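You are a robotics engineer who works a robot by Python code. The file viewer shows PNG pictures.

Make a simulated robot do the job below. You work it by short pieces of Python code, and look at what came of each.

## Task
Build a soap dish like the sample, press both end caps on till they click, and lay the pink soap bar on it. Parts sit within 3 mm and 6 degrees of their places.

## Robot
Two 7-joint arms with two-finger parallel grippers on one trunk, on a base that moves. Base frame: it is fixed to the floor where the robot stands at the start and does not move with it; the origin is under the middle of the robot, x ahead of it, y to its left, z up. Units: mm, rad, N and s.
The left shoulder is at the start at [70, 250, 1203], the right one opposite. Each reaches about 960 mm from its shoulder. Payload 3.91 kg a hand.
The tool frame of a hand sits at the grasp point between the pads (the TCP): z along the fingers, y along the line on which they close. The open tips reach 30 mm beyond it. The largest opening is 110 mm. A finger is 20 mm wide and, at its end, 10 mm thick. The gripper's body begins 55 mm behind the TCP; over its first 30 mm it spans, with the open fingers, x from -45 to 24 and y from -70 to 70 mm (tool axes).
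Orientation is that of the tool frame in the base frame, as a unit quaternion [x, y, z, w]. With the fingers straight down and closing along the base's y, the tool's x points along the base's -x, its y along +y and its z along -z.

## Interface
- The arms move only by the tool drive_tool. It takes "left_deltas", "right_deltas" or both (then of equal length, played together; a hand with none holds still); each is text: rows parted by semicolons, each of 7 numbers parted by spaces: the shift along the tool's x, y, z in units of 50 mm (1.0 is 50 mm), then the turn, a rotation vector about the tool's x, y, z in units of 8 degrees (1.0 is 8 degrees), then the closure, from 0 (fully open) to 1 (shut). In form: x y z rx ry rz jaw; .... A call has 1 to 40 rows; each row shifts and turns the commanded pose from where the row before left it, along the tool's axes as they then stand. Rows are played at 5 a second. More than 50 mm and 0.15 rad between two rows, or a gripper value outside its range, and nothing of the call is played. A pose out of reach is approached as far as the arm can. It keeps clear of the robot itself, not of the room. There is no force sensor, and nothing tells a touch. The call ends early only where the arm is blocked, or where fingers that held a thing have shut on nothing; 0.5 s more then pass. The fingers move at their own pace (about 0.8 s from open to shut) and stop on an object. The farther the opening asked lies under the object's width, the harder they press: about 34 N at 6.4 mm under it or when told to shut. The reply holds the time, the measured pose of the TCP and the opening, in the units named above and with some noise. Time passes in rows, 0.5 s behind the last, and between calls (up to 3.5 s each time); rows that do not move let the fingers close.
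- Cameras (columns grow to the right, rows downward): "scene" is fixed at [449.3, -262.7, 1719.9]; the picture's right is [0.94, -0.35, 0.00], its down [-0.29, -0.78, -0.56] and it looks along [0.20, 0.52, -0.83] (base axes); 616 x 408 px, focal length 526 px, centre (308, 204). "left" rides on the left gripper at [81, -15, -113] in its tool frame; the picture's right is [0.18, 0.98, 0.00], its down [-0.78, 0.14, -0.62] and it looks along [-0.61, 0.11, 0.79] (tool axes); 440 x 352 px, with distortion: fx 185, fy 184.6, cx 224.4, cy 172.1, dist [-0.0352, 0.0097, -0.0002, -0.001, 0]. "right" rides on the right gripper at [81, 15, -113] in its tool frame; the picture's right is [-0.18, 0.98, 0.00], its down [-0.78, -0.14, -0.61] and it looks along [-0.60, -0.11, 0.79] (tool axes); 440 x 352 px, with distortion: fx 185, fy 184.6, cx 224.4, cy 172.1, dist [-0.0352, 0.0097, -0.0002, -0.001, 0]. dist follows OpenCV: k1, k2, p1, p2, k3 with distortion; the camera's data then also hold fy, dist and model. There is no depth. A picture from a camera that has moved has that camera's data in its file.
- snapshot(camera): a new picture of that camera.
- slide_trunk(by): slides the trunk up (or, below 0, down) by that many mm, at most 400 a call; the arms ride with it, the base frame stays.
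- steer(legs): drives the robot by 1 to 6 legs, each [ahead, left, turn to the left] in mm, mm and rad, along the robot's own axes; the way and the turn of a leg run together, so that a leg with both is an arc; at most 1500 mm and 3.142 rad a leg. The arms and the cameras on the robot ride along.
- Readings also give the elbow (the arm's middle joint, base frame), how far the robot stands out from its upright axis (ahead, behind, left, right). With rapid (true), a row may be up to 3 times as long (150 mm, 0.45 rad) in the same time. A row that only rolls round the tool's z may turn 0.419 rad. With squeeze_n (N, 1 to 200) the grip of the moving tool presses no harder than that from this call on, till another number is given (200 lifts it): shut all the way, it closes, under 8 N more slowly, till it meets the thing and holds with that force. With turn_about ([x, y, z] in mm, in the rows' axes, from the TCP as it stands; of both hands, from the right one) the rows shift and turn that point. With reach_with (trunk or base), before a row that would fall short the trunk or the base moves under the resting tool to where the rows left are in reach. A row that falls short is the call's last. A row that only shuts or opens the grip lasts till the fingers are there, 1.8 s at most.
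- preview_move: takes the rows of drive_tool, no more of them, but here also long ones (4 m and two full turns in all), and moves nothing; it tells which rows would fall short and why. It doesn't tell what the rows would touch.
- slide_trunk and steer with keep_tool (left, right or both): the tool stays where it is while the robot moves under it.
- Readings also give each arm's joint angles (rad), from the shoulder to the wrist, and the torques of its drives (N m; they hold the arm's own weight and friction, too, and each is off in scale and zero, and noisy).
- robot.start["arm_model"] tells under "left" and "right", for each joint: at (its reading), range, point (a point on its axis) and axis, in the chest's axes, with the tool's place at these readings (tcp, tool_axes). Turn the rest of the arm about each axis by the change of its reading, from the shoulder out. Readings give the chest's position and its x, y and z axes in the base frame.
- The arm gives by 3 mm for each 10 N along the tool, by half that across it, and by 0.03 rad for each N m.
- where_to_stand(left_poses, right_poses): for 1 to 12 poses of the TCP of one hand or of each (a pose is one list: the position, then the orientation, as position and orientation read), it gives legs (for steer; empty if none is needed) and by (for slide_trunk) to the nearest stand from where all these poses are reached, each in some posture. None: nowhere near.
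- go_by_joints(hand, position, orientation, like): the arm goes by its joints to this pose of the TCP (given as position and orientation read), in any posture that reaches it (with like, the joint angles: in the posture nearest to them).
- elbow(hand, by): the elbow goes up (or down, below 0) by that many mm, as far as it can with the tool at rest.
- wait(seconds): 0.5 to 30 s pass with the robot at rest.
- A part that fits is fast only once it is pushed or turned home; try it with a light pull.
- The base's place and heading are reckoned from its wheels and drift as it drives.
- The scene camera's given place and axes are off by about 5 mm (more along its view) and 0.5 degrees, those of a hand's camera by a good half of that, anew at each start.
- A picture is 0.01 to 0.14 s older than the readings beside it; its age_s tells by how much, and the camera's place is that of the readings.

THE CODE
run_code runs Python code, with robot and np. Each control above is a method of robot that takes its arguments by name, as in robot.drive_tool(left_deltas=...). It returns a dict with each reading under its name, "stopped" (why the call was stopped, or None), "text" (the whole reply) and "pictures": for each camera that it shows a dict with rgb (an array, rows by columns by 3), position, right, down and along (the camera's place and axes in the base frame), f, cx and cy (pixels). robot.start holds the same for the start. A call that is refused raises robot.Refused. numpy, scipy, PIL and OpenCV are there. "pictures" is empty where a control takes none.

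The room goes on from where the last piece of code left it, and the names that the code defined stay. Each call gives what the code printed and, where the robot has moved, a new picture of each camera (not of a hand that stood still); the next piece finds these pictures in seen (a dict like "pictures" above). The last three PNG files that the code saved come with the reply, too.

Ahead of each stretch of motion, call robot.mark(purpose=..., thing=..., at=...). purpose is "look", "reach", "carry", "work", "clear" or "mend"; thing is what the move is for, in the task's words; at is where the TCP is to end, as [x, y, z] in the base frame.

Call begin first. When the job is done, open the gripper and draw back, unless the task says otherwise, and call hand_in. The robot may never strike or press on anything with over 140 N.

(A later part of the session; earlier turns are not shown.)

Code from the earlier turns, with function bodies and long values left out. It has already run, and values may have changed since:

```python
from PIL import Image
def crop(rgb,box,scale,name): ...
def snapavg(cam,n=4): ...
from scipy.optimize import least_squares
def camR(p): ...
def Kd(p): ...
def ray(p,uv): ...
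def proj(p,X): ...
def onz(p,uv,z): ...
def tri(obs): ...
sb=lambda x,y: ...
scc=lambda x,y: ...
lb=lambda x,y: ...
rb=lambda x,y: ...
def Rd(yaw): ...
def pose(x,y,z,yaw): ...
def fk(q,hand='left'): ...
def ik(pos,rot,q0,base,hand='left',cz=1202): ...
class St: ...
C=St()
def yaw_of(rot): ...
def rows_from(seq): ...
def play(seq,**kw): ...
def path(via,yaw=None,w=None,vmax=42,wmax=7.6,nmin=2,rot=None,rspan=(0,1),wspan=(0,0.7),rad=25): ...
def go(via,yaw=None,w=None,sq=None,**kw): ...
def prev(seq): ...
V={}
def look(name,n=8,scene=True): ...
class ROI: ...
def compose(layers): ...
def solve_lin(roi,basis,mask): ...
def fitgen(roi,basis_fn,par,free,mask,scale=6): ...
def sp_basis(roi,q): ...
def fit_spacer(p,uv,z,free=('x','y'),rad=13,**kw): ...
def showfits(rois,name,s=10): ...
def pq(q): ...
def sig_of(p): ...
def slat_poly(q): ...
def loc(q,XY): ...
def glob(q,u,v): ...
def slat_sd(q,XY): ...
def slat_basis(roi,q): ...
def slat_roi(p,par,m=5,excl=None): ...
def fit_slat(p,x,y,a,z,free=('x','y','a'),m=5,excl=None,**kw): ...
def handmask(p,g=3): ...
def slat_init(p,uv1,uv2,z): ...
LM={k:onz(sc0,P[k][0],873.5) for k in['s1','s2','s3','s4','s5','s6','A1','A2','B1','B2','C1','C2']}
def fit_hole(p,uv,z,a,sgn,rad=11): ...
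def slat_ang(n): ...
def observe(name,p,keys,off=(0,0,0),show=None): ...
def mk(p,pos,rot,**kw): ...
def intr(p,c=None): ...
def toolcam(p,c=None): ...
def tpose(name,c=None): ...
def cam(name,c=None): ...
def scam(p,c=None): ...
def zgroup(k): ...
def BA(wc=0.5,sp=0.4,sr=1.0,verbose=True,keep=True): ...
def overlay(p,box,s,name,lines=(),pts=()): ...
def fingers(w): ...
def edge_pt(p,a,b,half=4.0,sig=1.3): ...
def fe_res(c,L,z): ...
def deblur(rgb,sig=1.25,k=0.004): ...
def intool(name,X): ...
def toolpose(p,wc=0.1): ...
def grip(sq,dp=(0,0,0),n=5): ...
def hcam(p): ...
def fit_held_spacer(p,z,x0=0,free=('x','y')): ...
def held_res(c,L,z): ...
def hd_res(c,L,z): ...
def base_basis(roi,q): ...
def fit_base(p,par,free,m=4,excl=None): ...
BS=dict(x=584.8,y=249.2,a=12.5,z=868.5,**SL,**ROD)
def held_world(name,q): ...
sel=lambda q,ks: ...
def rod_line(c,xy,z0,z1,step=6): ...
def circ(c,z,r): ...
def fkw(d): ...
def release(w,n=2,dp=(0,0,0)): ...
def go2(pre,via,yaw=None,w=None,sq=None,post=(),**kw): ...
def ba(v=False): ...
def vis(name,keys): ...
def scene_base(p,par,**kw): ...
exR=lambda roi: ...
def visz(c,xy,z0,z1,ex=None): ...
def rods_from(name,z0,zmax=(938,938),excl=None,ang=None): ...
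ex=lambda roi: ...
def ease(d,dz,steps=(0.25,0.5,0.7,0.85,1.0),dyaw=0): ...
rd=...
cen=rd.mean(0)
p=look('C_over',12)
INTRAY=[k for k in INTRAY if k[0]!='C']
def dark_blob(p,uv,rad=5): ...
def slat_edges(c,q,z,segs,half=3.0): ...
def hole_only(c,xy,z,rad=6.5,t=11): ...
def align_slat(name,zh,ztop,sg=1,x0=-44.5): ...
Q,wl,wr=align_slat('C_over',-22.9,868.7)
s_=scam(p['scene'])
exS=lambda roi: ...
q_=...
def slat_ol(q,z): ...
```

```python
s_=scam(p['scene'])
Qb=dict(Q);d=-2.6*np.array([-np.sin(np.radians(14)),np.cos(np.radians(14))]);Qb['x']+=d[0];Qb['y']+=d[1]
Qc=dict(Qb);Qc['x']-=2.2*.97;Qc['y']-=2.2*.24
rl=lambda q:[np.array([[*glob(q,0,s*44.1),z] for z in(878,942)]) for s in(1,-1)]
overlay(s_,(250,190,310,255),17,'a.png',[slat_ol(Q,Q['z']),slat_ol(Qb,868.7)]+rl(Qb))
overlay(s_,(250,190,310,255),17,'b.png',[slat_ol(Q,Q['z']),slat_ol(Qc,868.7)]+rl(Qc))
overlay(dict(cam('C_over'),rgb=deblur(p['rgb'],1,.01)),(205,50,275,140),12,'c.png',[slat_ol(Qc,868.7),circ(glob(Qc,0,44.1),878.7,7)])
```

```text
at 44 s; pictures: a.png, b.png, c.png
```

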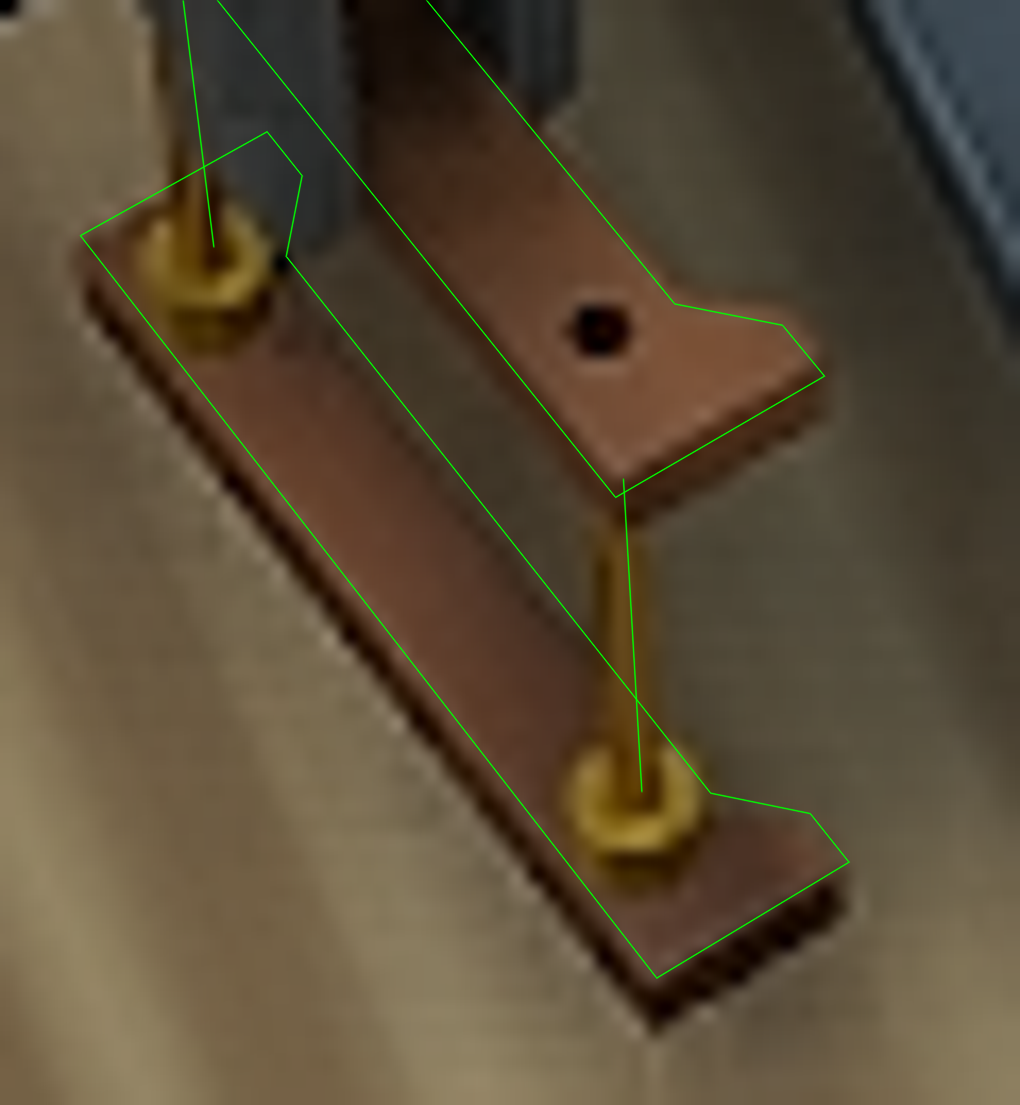

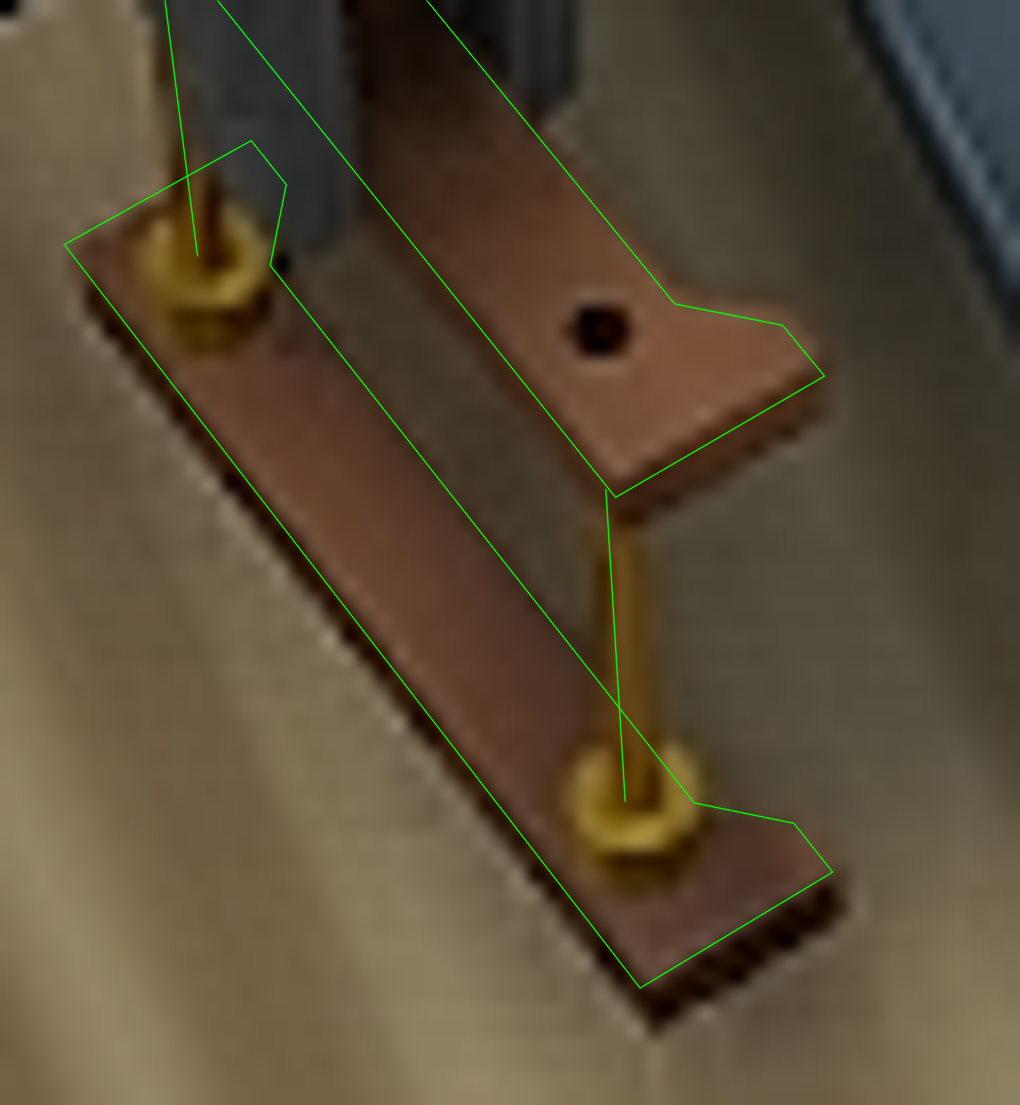

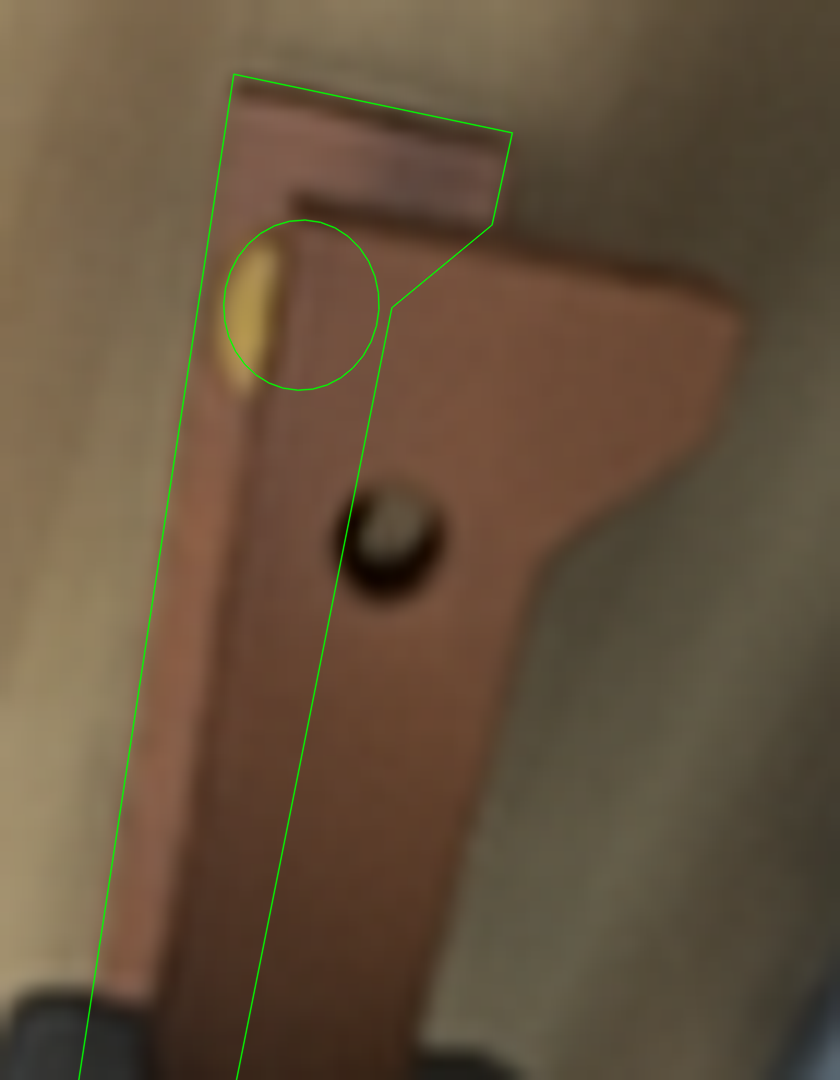

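```python
def uvdir(a): a=np.radians(a);return np.array([np.cos(a),np.sin(a)]),np.array([-np.sin(a),np.cos(a)])
eu,ev=uvdir(14)
ease(-1.7*eu-3.8*ev,-6,steps=(0.5,1.0))
p=look('C_near',12)
observe('C_near',cam('C_near'),vis('C_near',INTRAY));ba(['C_near'])
Q,wl,wr=align_slat('C_near',-22.9,868.7)
overlay(scam(p['scene']),(250,190,310,255),15,'a.png',[slat_ol(Q,Q['z']),slat_ol(Q,868.7)]+rl(Q))
overlay(dict(cam('C_near'),rgb=deblur(p['rgb'],1,.01)),(205,50,275,140),12,'c.png',[slat_ol(Q,868.7),slat_ol(Q,Q['z']),circ(glob(Q,0,44.1),878.7,7)])
```

```text
t 44.8 rows 2 cmd [584.57 244.9  981.  ] err [-0.57  0.5  -0.1 ] rot err mrad [0.   0.   2.94] w 17.0 stopped None
   q [0.97, 1.712, -1.112, 2.182, 1.557, -1.412, -0.365] tau [5.82, 12.76, 8.06, -1.43, 0.08, 0.06, -0.09] chest [25.3, -23.7, 1201.7]
C_near s5 [417.75 156.69] d [-0.73  0.83] rms 4.6
C_near s6 [396.47 177.97] d [-0.63  0.64] rms 4.9
C_near A1 [373.22  85.78] d [-0.69  0.89] rms 2.0
C_near A2 [420.15 118.39] d [-0.81  0.92] rms 2.6
C_near B1 [339.76 159.3 ] d [-0.74  0.39] rms 3.2
cost 67.6 n 124 ext [-2.56 -0.81 -0.36  0.32  4.35  1.13 -0.02  0.01  0.59] +- [0.3  0.24 0.43 0.77 1.8  1.23 0.18 0.3  0.36] 
 scene [  1.16 -10.91   8.03  -1.58  -1.67  -5.7 ] z {'sl': 873.05, 'sp': 871.01} [0.45 0.47]
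C_near [ 0.15  0.53 -0.03  0.05  0.29  0.98] {'s5': [-0.01, -0.1], 's6': [-0.02, -0.04], 'A1': [-0.02, -0.0], 'A2': [-0.0, -0.06], 'B1': [0.13, 0.16]}
held holes (hand frame) [-44.84  -0.44 -22.9 ] [ 43.41  -0.44 -22.9 ] {'rh': 3.19, 't': 3.64}
held world L,R [573.09 289.33 957.94] [594.5  203.77 957.95] a 14.05
lower edges vs held pose: end,end,long x5,horn [(-0.25, 30), (-0.9, 16), (-0.82, 11), (0.68, 30), (0.14, 50), (0.12, 51), (-0.15, 57), (-0.47, 47)]
held edges                                     [(-0.73, 55), (-0.3, 59), (-0.08, 41), (0.29, 60), (0.26, 46), (-1.51, 54), (-3.28, 18), (-0.04, 26)]
scene: held R hole [595.21 206.06 957.95]
  rod R from it along [-0.96  0.29] [ 0.27  0.39  0.36  0.66  0.66  0.72  0.81  0.48  0.63  0.66 -0.63 -1.68 -2.19  0.18 -1.98 -2.46]
at 45 s; pictures: scene, left, a.png, c.png
```

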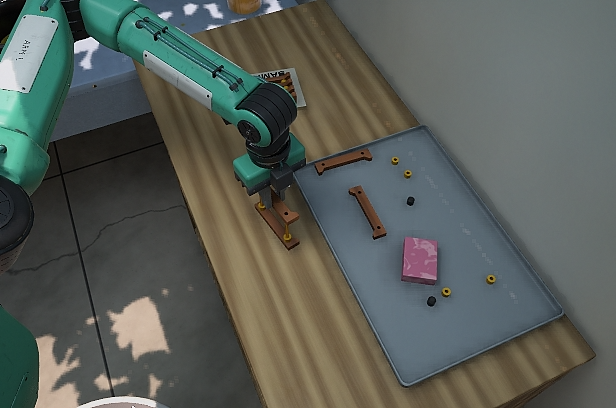

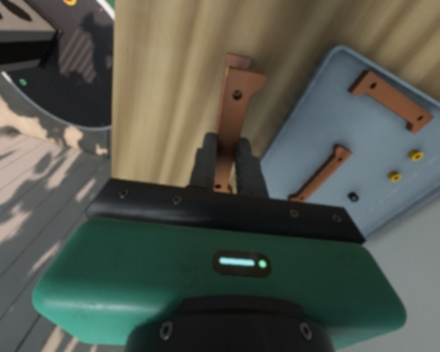

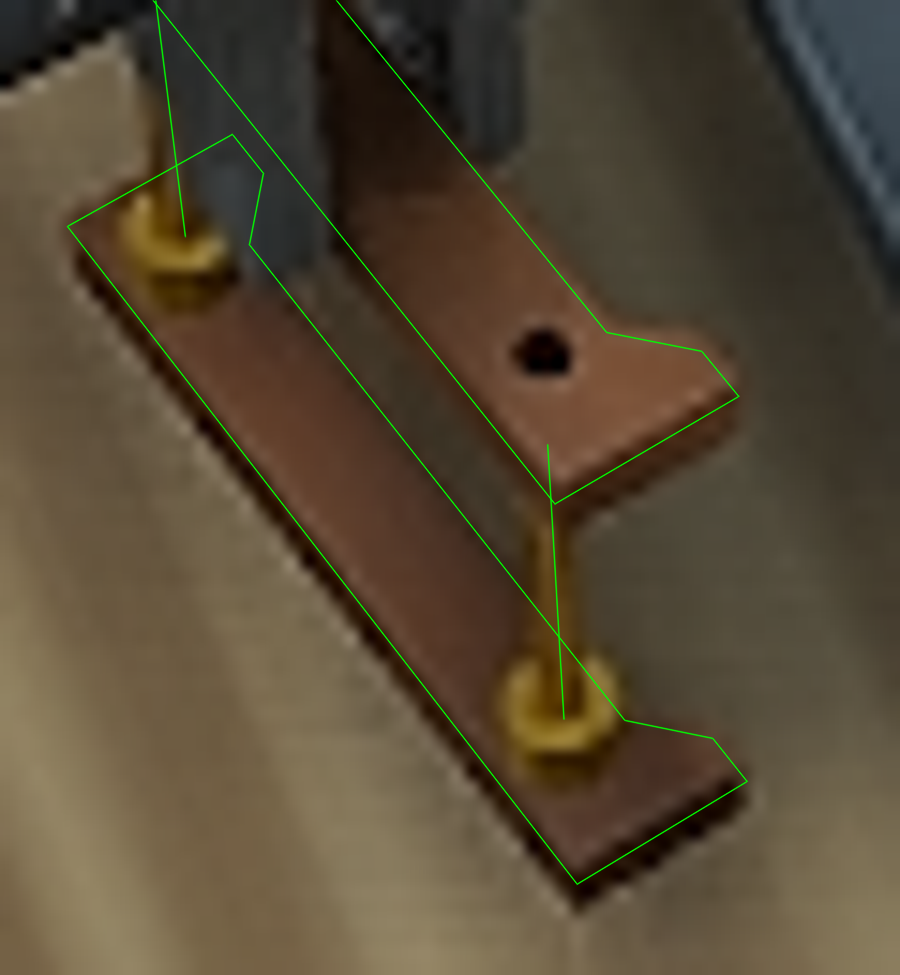

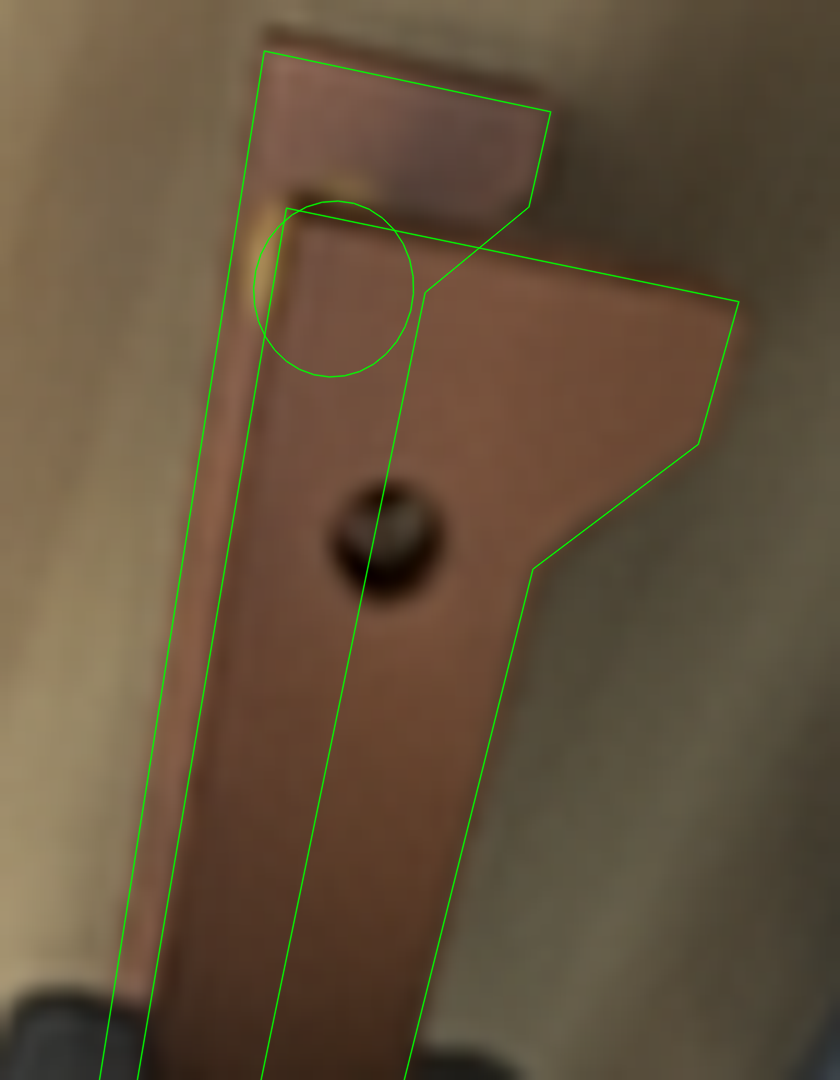

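```python
ease(-0.2*eu+0.7*ev,-12)
p=look('C_in',10)
Q,wl,wr=align_slat('C_in',-22.9,868.7)
overlay(scam(p['scene']),(250,190,310,255),15,'a.png',[slat_ol(Q,Q['z']),slat_ol(Q,868.7)]+rl(Q))
overlay(dict(cam('C_in'),rgb=deblur(p['rgb'],1,.01)),(205,50,275,140),12,'c.png',[slat_ol(Q,868.7),slat_ol(Q,Q['z']),circ(glob(Q,0,44.1),878.7,7)])
```

```text
t 46.2 rows 5 cmd [584.21 245.53 969.  ] err [-1.71  1.07 -0.3 ] rot err mrad [0.   0.   2.94] w 17.0 stopped None
   q [0.951, 1.714, -1.133, 2.183, 1.536, -1.377, -0.361] tau [6.01, 13.77, 7.41, -0.72, 0.17, -0.02, -0.02] chest [25.2, -23.7, 1201.7]
held holes (hand frame) [-45.18  -0.52 -22.9 ] [ 39.34   0.65 -22.9 ] {'rh': 3.73, 't': 1.25}
held world L,R [570.73 290.02 945.83] [593.23 204.74 945.91] a 14.78
lower edges vs held pose: end,end,long x5,horn [(1.47, 43), (0.93, 51), (-2.37, 16), (-1.55, 47), (-1.11, 74), (-1.67, 83), (-1.39, 90), (1.33, 33)]
held edges                                     [(-1.03, 54), (-0.69, 62), (1.07, 36), (1.06, 82), (1.15, 58), (-1.01, 53), (-2.09, 17), (0.21, 26)]
scene: held R hole [593.13 207.59 945.91]
  rod R from it along [-0.96  0.28] [ 1.32  0.39 -0.81 -0.81  1.05 -0.93 -2.79 -3.    2.97 -1.11 -2.25 -1.59 -0.45  0.75  1.62  2.64]
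at 46 s; pictures: scene, left, a.png, c.png
```

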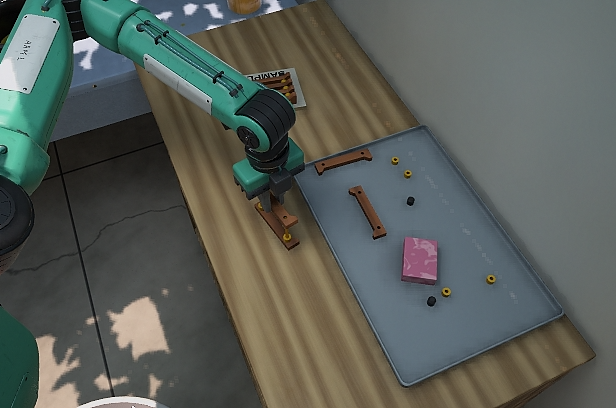

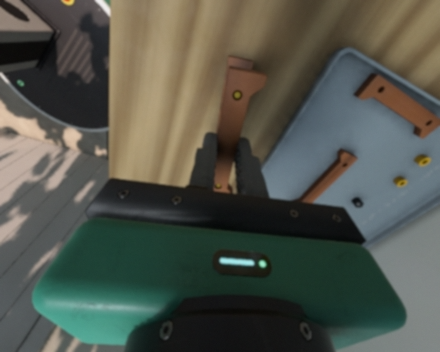

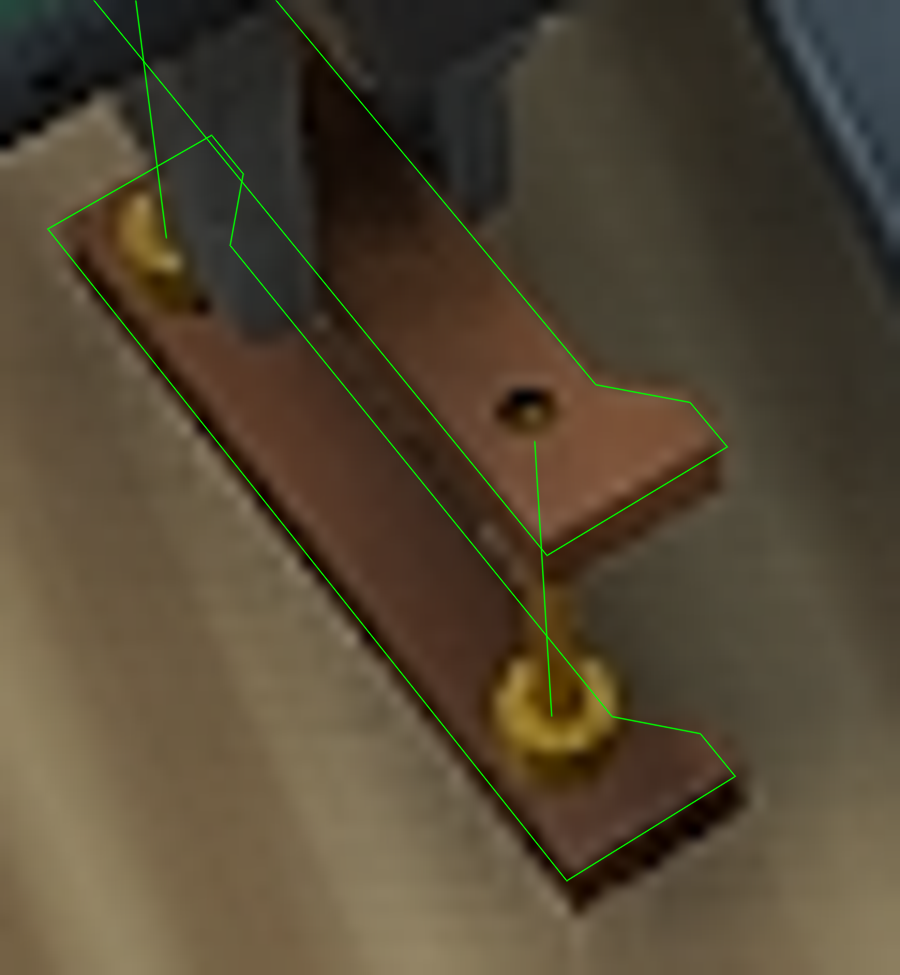

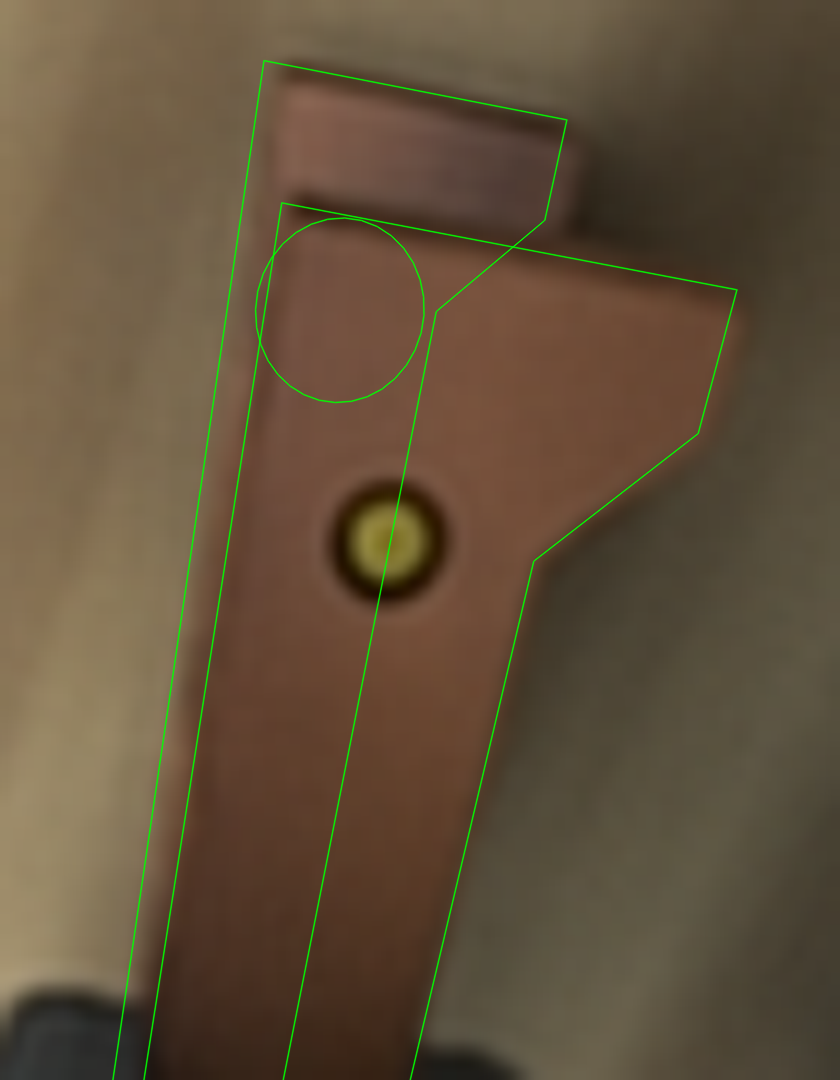

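```python
go([(C.p[0]+0.6,C.p[1]+0.1,914.5)],vmax=15)
robot.mark(purpose="clear",thing="slat",at=[584,247,990])
play(release(28,1))
p=look('C_rel',8)
crop(deblur(p['rgb'],1,.01),(170,50,300,210),6,'c.png')
s=LM['s5']
robot.mark(purpose="reach",thing="yellow spacer",at=[float(s[0]),float(s[1]),894])
go([(C.p[0],C.p[1],1010),(s[0],s[1],975),(s[0],s[1],922)],yaw=10,w=27,vmax=42,rad=30,rspan=(0.18,0.92))
p=look('s5_above')
observe('s5_above',cam('s5_above'),vis('s5_above',INTRAY));ba(['s5_above']);print(intool('s5_above',LM['s5']))
crop(p['scene']['rgb'],(245,175,325,255),10,'a.png')
crop(deblur(p['rgb'],1,.01),(0,0,440,220),3,'b.png')
```

```text
t 47.7 rows 6 cmd [584.81 245.63 914.5 ] err [-3.11 -0.03 -1.5 ] rot err mrad [0.   0.   4.52] w 17.0 stopped None
   q [0.871, 1.672, -1.206, 2.152, 1.436, -1.257, -0.337] tau [6.89, 14.44, 7.83, 0.04, 0.11, 0.01, -0.12] chest [25.3, -23.7, 1201.7]
t 48.3 rows 1 cmd [584.81 245.63 914.5 ] err [-3.11 -0.33 -1.6 ] rot err mrad [-0.34  2.81  0.14] w 28.1 stopped None
   q [0.871, 1.67, -1.204, 2.152, 1.438, -1.258, -0.344] tau [6.62, 13.76, 7.9, -0.29, 0.25, -0.01, -0.06] chest [25.2, -23.7, 1201.7]
t 52.5 rows 19 cmd [869.14 304.94 922.  ] err [-0.74 -0.34  0.5 ] rot err mrad [-5.98 -0.52 -0.28] w 28.1 stopped None
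   q [1.114, 1.147, -1.077, 1.052, 1.379, -1.536, 0.51] tau [17.61, 11.92, 8.6, 0.52, 0.34, 0.02, -0.11] chest [26.5, -23.6, 1201.4]
s5_above s5 [226.24 135.41] d [-0.09  0.64] rms 3.5
s5_above s6 [183.05 129.76] d [-0.2   0.54] rms 4.5
s5_above A2 [293.46  92.08] d [-0.1   0.89] rms 1.4
cost 69.5 n 130 ext [-2.49 -0.77 -0.35  0.21  4.78  1.28 -0.02  0.08  0.46] +- [0.29 0.22 0.43 0.76 1.74 1.04 0.17 0.29 0.34] 
 scene [  0.68 -11.07   8.03  -1.35  -2.05  -6.12] z {'sl': 873.06, 'sp': 871.06} [0.44 0.46]
s5_above [-0.28 -0.06 -0.26 -0.06  0.    0.25] {'s5': [-0.01, -0.01], 's6': [0.05, 0.03], 'A2': [-0.03, -0.05]}
[-1.19  0.54 51.16]
at 53 s; pictures: scene, left, c.png, a.png, b.png
```

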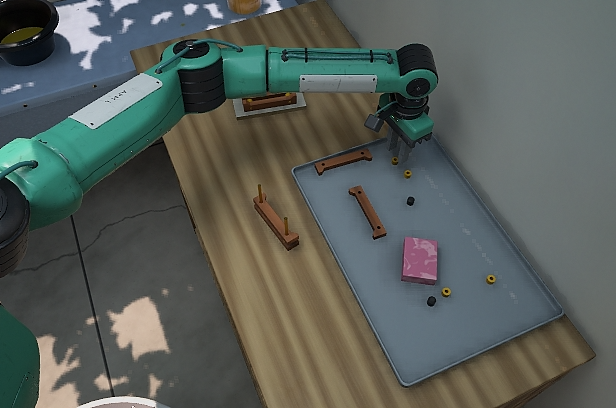

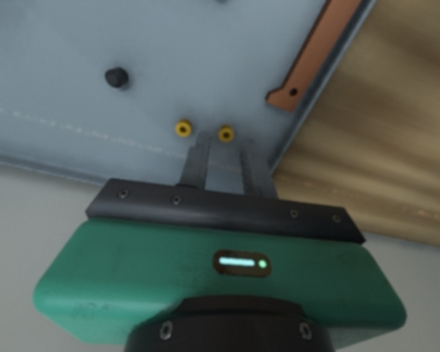

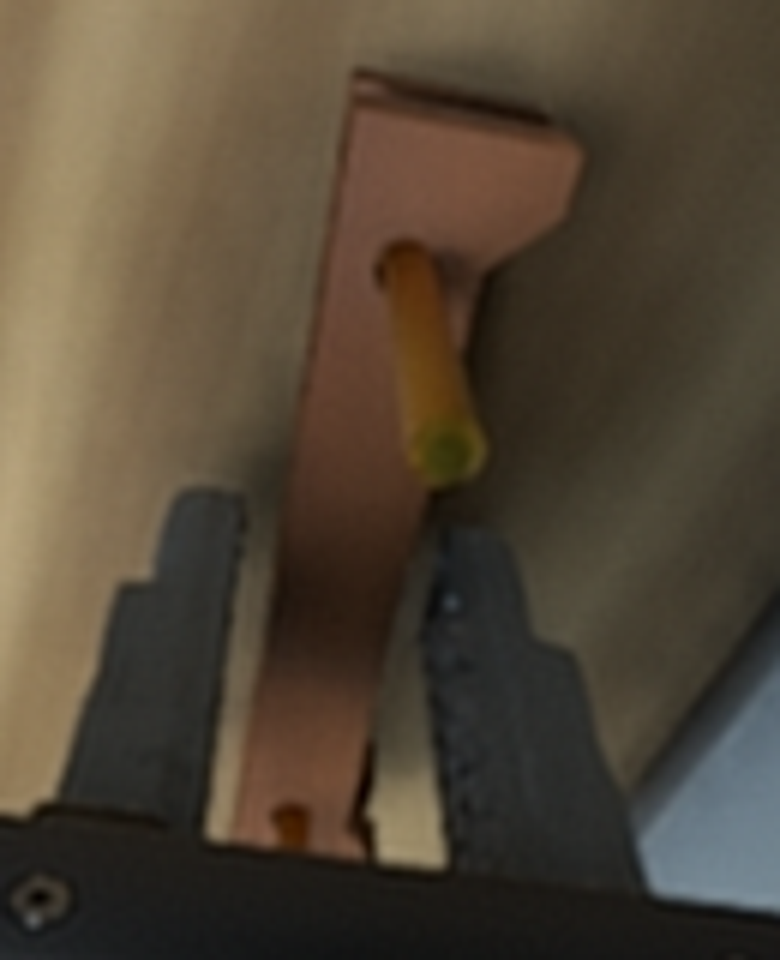

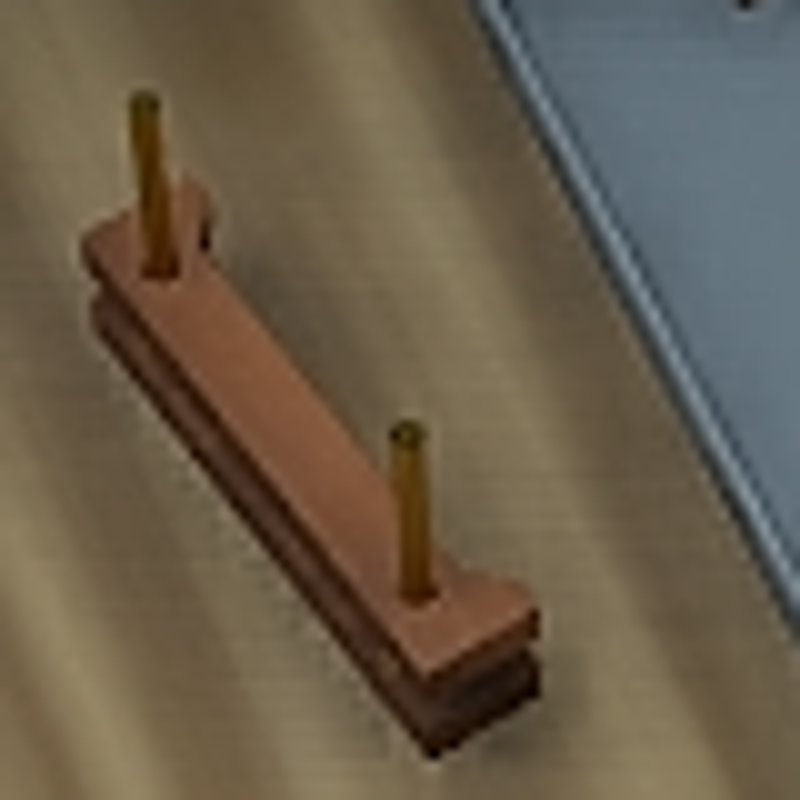

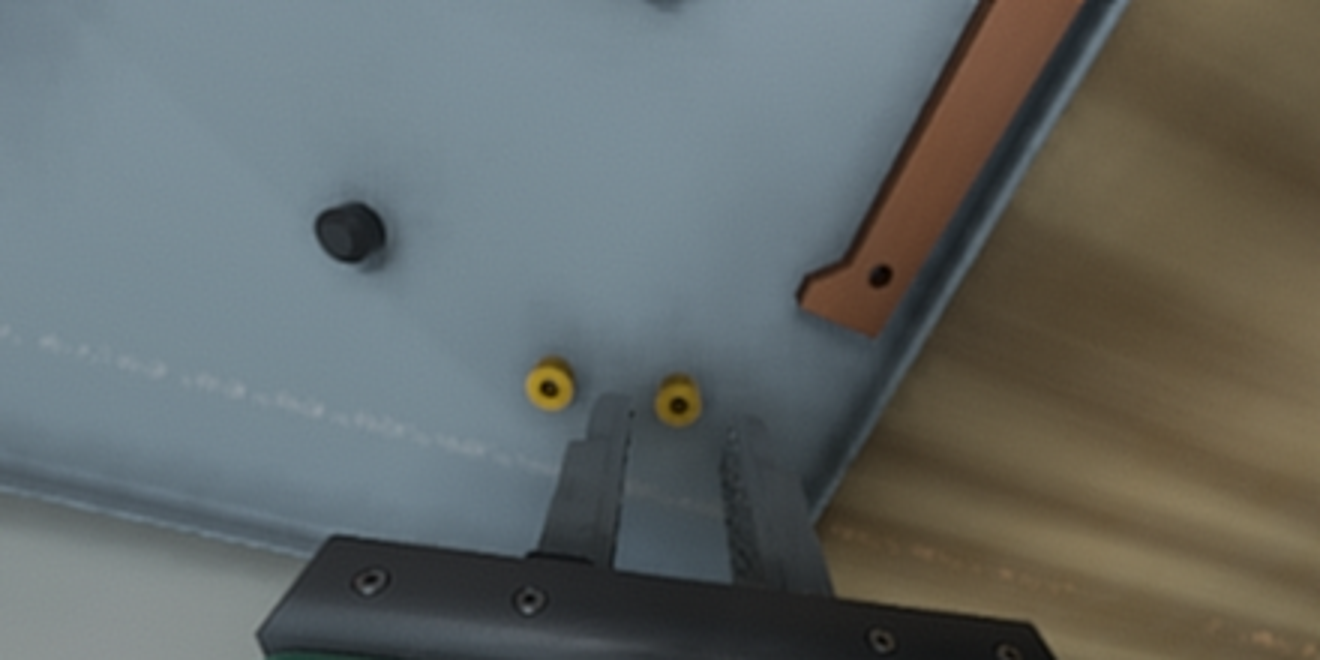

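```python
s_=scam(p['scene']);tips=np.array([onz(s_,(259.5,185.3),943)[:2],onz(s_,(285.75,218.5),943)[:2]]);print(tips)
c=cam('C_rel');print('L tip, hand',onz(c,(170+446/6,50+450/6),943.5))
def pick_sp(k,zc=893.3,w=24):
    d=(LM[k]-tpose(k+'_above')[0])[:2]
    go([(C.p[0]+0.8*d[0],C.p[1]+0.8*d[1],zc)],vmax=16,w=w,nmin=3)
    grip(15);INTRAY.remove(k)
    p=look(k+'_grip',scene=False)
    vs=vis(k+'_grip',INTRAY)
    if vs: observe(k+'_grip',cam(k+'_grip'),vs);ba([k+'_grip'])
    zh=LM[k][2]-tpose(k+'_grip')[0][2];q_,roi=fit_held_spacer(p,zh,0);print(sel(q_,'xyz'),'from world',intool(k+'_grip',LM[k]))
    return dict(x=q_['x'],y=0.0,z=zh)
HQ=pick_sp('s5')
assert 11<C.last['left_gripper_width']<15
tgt=tips[0]+[0.8,0.3]
robot.mark(purpose="carry",thing="yellow spacer",at=[float(tgt[0]),float(tgt[1]),926])
go([(C.p[0],C.p[1],985),(*tgt,1020),(*tgt,984)],yaw=14,vmax=40,rad=30)
def over(name,i,ztop,HQ):
    p=look(name,12);vs=vis(name,INTRAY)
    if vs: observe(name,cam(name),vs);ba([name])
    hw=held_world(name,HQ);r0_=[glob(BS,0,s*44.1) for s in(1,-1)];BS.update(z=ztop,H=943-ztop)
    def ex(roi):
        u,v=loc(BS,roi.at(ztop-8))
        return roi.down(np.maximum.reduce([roi.cyl(hw[:2],hw[2]-11,hw[2],9),roi.cyl(r0_[1-i],ztop,ztop+11,10)*HQ.get('other',0),(u<-9)*1.]),.1)>.5
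    zm=[938,938];zm[i]=min(938,hw[2]-10-17)
    rd,a=rods_from(name,max(890,min(ztop+18,zm[i]-8.1)),zm,ex);print(rd,hw,'need',rd[i]-hw[:2])
    BS.update(x=rd[:,0].mean(),y=rd[:,1].mean(),a=a)
    print('held now',sel(fit_held_spacer(p,HQ['z'],0)[0],'xy'))
    overlay(dict(cam(name),rgb=deblur(p['rgb'],1,.01)),(100,70,270,180) if i==0 else (190,85,340,185),7,'b.png',[circ(hw,hw[2],7),circ(hw,hw[2]-10,7)]+[circ(x,z,2.5) for x in rd for z in(ztop,943)])
    return rd[i]-hw[:2],rd
BS.update(x=tips[:,0].mean(),y=tips[:,1].mean(),a=14)
need,rd=over('s5_over',0,890.5,HQ)
```

```text
[[573.07 291.5 ]
 [593.91 205.92]]
L tip, hand [571.   289.31 943.5 ]
t 53.5 rows 3 cmd [870.05 305.29 893.3 ] err [-1.05  0.81  1.6 ] rot err mrad [ 2.52 -5.8  -0.28] w 23.9 stopped None
   q [1.072, 1.127, -1.08, 1.025, 1.372, -1.485, 0.499] tau [16.24, 10.27, 6.87, 0.4, 0.43, -0.08, -0.09] chest [26.1, -23.6, 1201.5]
t 54.5 rows 1 cmd [870.05 305.29 893.3 ] err [0.35 0.71 1.  ] rot err mrad [-0.17  1.99 -2.27] w 13.6 stopped None
   q [1.073, 1.124, -1.079, 1.016, 1.374, -1.491, 0.494] tau [15.72, 11.82, 6.65, 0.86, 0.18, 0.3, -0.03] chest [26.3, -24.5, 1200.9]
s5_grip s6 [177.4  142.94] d [2.13 0.89] rms 4.7
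s5_grip A2 [305.82 100.6 ] d [1.86 1.66] rms 1.6
cost 82.4 n 134 ext [-2.54 -0.92 -0.34  0.    5.38  0.26 -0.08  0.08  0.34] +- [0.29 0.22 0.42 0.76 1.73 0.96 0.17 0.29 0.33] 
 scene [  0.51 -12.46   7.93  -0.21  -2.6   -5.11] z {'sl': 872.97, 'sp': 871.01} [0.43 0.45]
s5_grip [-0.27 -1.19 -0.05 -0.32 -0.15  0.54] {'s6': [-0.06, 0.07], 'A2': [-0.03, -0.11]}
{'x': 0.07, 'y': 0.06, 'z': -23.16} from world [-0.03  0.63 23.16]
t 57.9 rows 15 cmd [573.87 291.8  984.  ] err [ 1.03 -0.4  -0.6 ] rot err mrad [1.74 2.23 2.38] w 13.5 stopped None
   q [1.007, 1.833, -1.192, 2.173, 1.587, -1.353, 1.086] tau [3.77, 12.11, 8.21, -1.7, 0.15, 0.08, -0.1] chest [24.5, -24.2, 1202.1]
 basefit {'a': 14.61, 'rods': [[571.29, 291.66], [593.48, 206.51]], 'rms': 6.39}
   1 [-0.44  0.9 ] [ 0.03 -0.03]
   -1 [0.48 0.88] [ 0.06  0.03 -0.06 -0.03 -0.    0.09  0.15]
[[572.67 291.09]
 [594.91 205.74]] [574.51 291.77 959.64] need [-1.84 -0.68]
held now {'x': 0.93, 'y': -0.19}
at 58 s; pictures: scene, left, b.png
```

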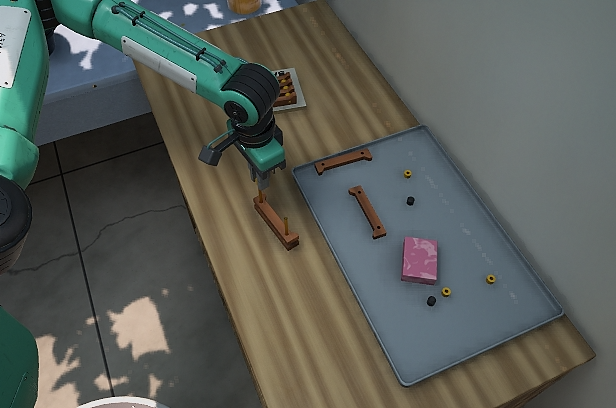

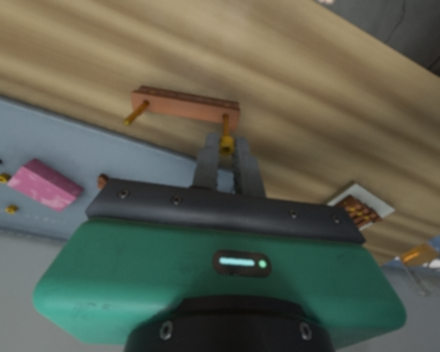

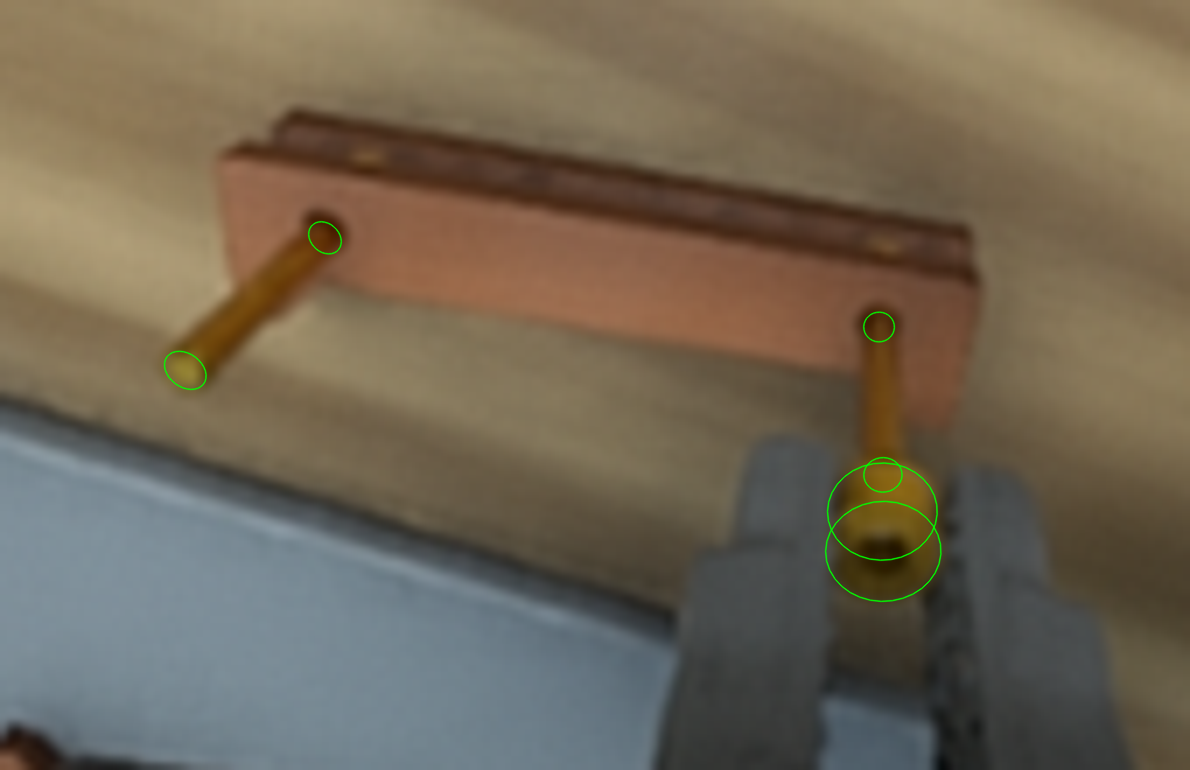

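```python
ease((-1.7,-0.7),-13)
need,rd=over('s5_in',0,890.5,HQ)
```

```text
t 59.5 rows 5 cmd [572.17 291.1  971.  ] err [-0.77 -0.    0.3 ] rot err mrad [1.74 2.23 0.39] w 12.7 stopped None
   q [0.99, 1.833, -1.215, 2.178, 1.567, -1.321, 1.091] tau [3.69, 11.9, 8.22, -1.64, 0.21, 0.0, -0.12] chest [24.6, -24.3, 1202.1]
 basefit {'a': 14.62, 'rods': [[570.88, 291.87], [593.1, 206.72]], 'rms': 6.3}
Traceback (most recent call last):
  File "code42", line 3, in <module>
    need,rd=over('s5_in',0,890.5,HQ)
            ~~~~^^^^^^^^^^^^^^^^^^^^
  File "code41", line 26, in over
    rd,a=rods_from(name,max(890,min(ztop+18,zm[i]-8.1)),zm,ex);print(rd,hw,'need',rd[i]-hw[:2])
         ~~~~~~~~~^^^^^^^^^^^^^^^^^^^^^^^^^^^^^^^^^^^^^^^^^^^^
  File "code30", line 24, in rods_from
    A.append(n);b.append(np.median(o[-5:,1]))
                                   ~^^^^^^^
IndexError: too many indices for array: array is 1-dimensional, but 2 were indexed
at 60 s; pictures: scene, left
```

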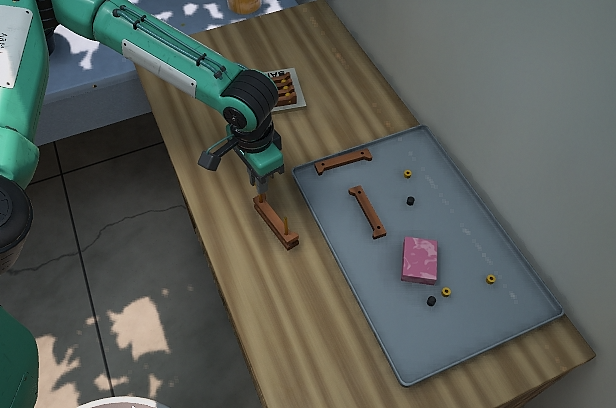

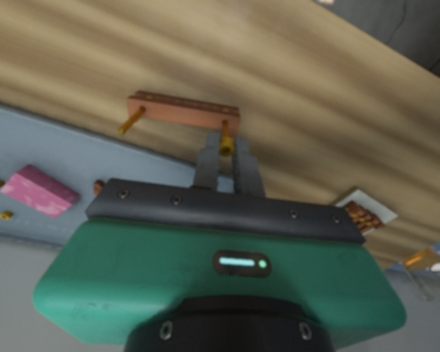

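```python
def visz(c,xy,z0,z1,ex=None):
    m=handmask(c,2) if c['f']<300 else np.zeros((408,616),bool);z=z0
    while z<z1:
        u=proj(c,[*xy,z+1])[0]
        if not(5<u[0]<m.shape[1]-5 and 5<u[1]<m.shape[0]-5) or m[int(u[1]),int(u[0])]: break
        z+=1
    return z
need,rd=over('s5_in',0,890.5,HQ)
def strip(names,box,s,fn,scene=False,gain=1):
    ims=[]
    for n in names:
        a=V[n]['scene']['rgb'] if scene else deblur(V[n]['rgb'],1,.01)
        im=Image.fromarray(np.clip(a*gain,0,255).astype(np.uint8)).crop(box);ims.append(np.array(im.resize((im.width*s,im.height*s),Image.BICUBIC)))
    Image.fromarray(np.concatenate(ims,1)).save(fn)
strip(['s2_over','s2_in','s5_grip','s5_over','s5_in'],(212,112,242,162),10,'a.png',gain=1.4)
strip(['s2_in','s5_over','s5_in'],(245,170,305,255),8,'c.png',True)
```

```text
basefit {'a': 14.63, 'rods': [[570.88, 291.87], [593.1, 206.72]], 'rms': 6.41}
   1 [-0.43  0.9 ] [-0.03 -0.09 -0.15]
   -1 [0.47 0.88] [-0.06 -0.18 -0.27 -0.06  0.06  0.06 -0.06]
[[572.23 291.27]
 [594.5  205.93]] [571.27 291.52 947.79] need [ 0.95 -0.25]
held now {'x': 1.25, 'y': -0.04}
at 60 s; pictures: b.png, a.png, c.png
```

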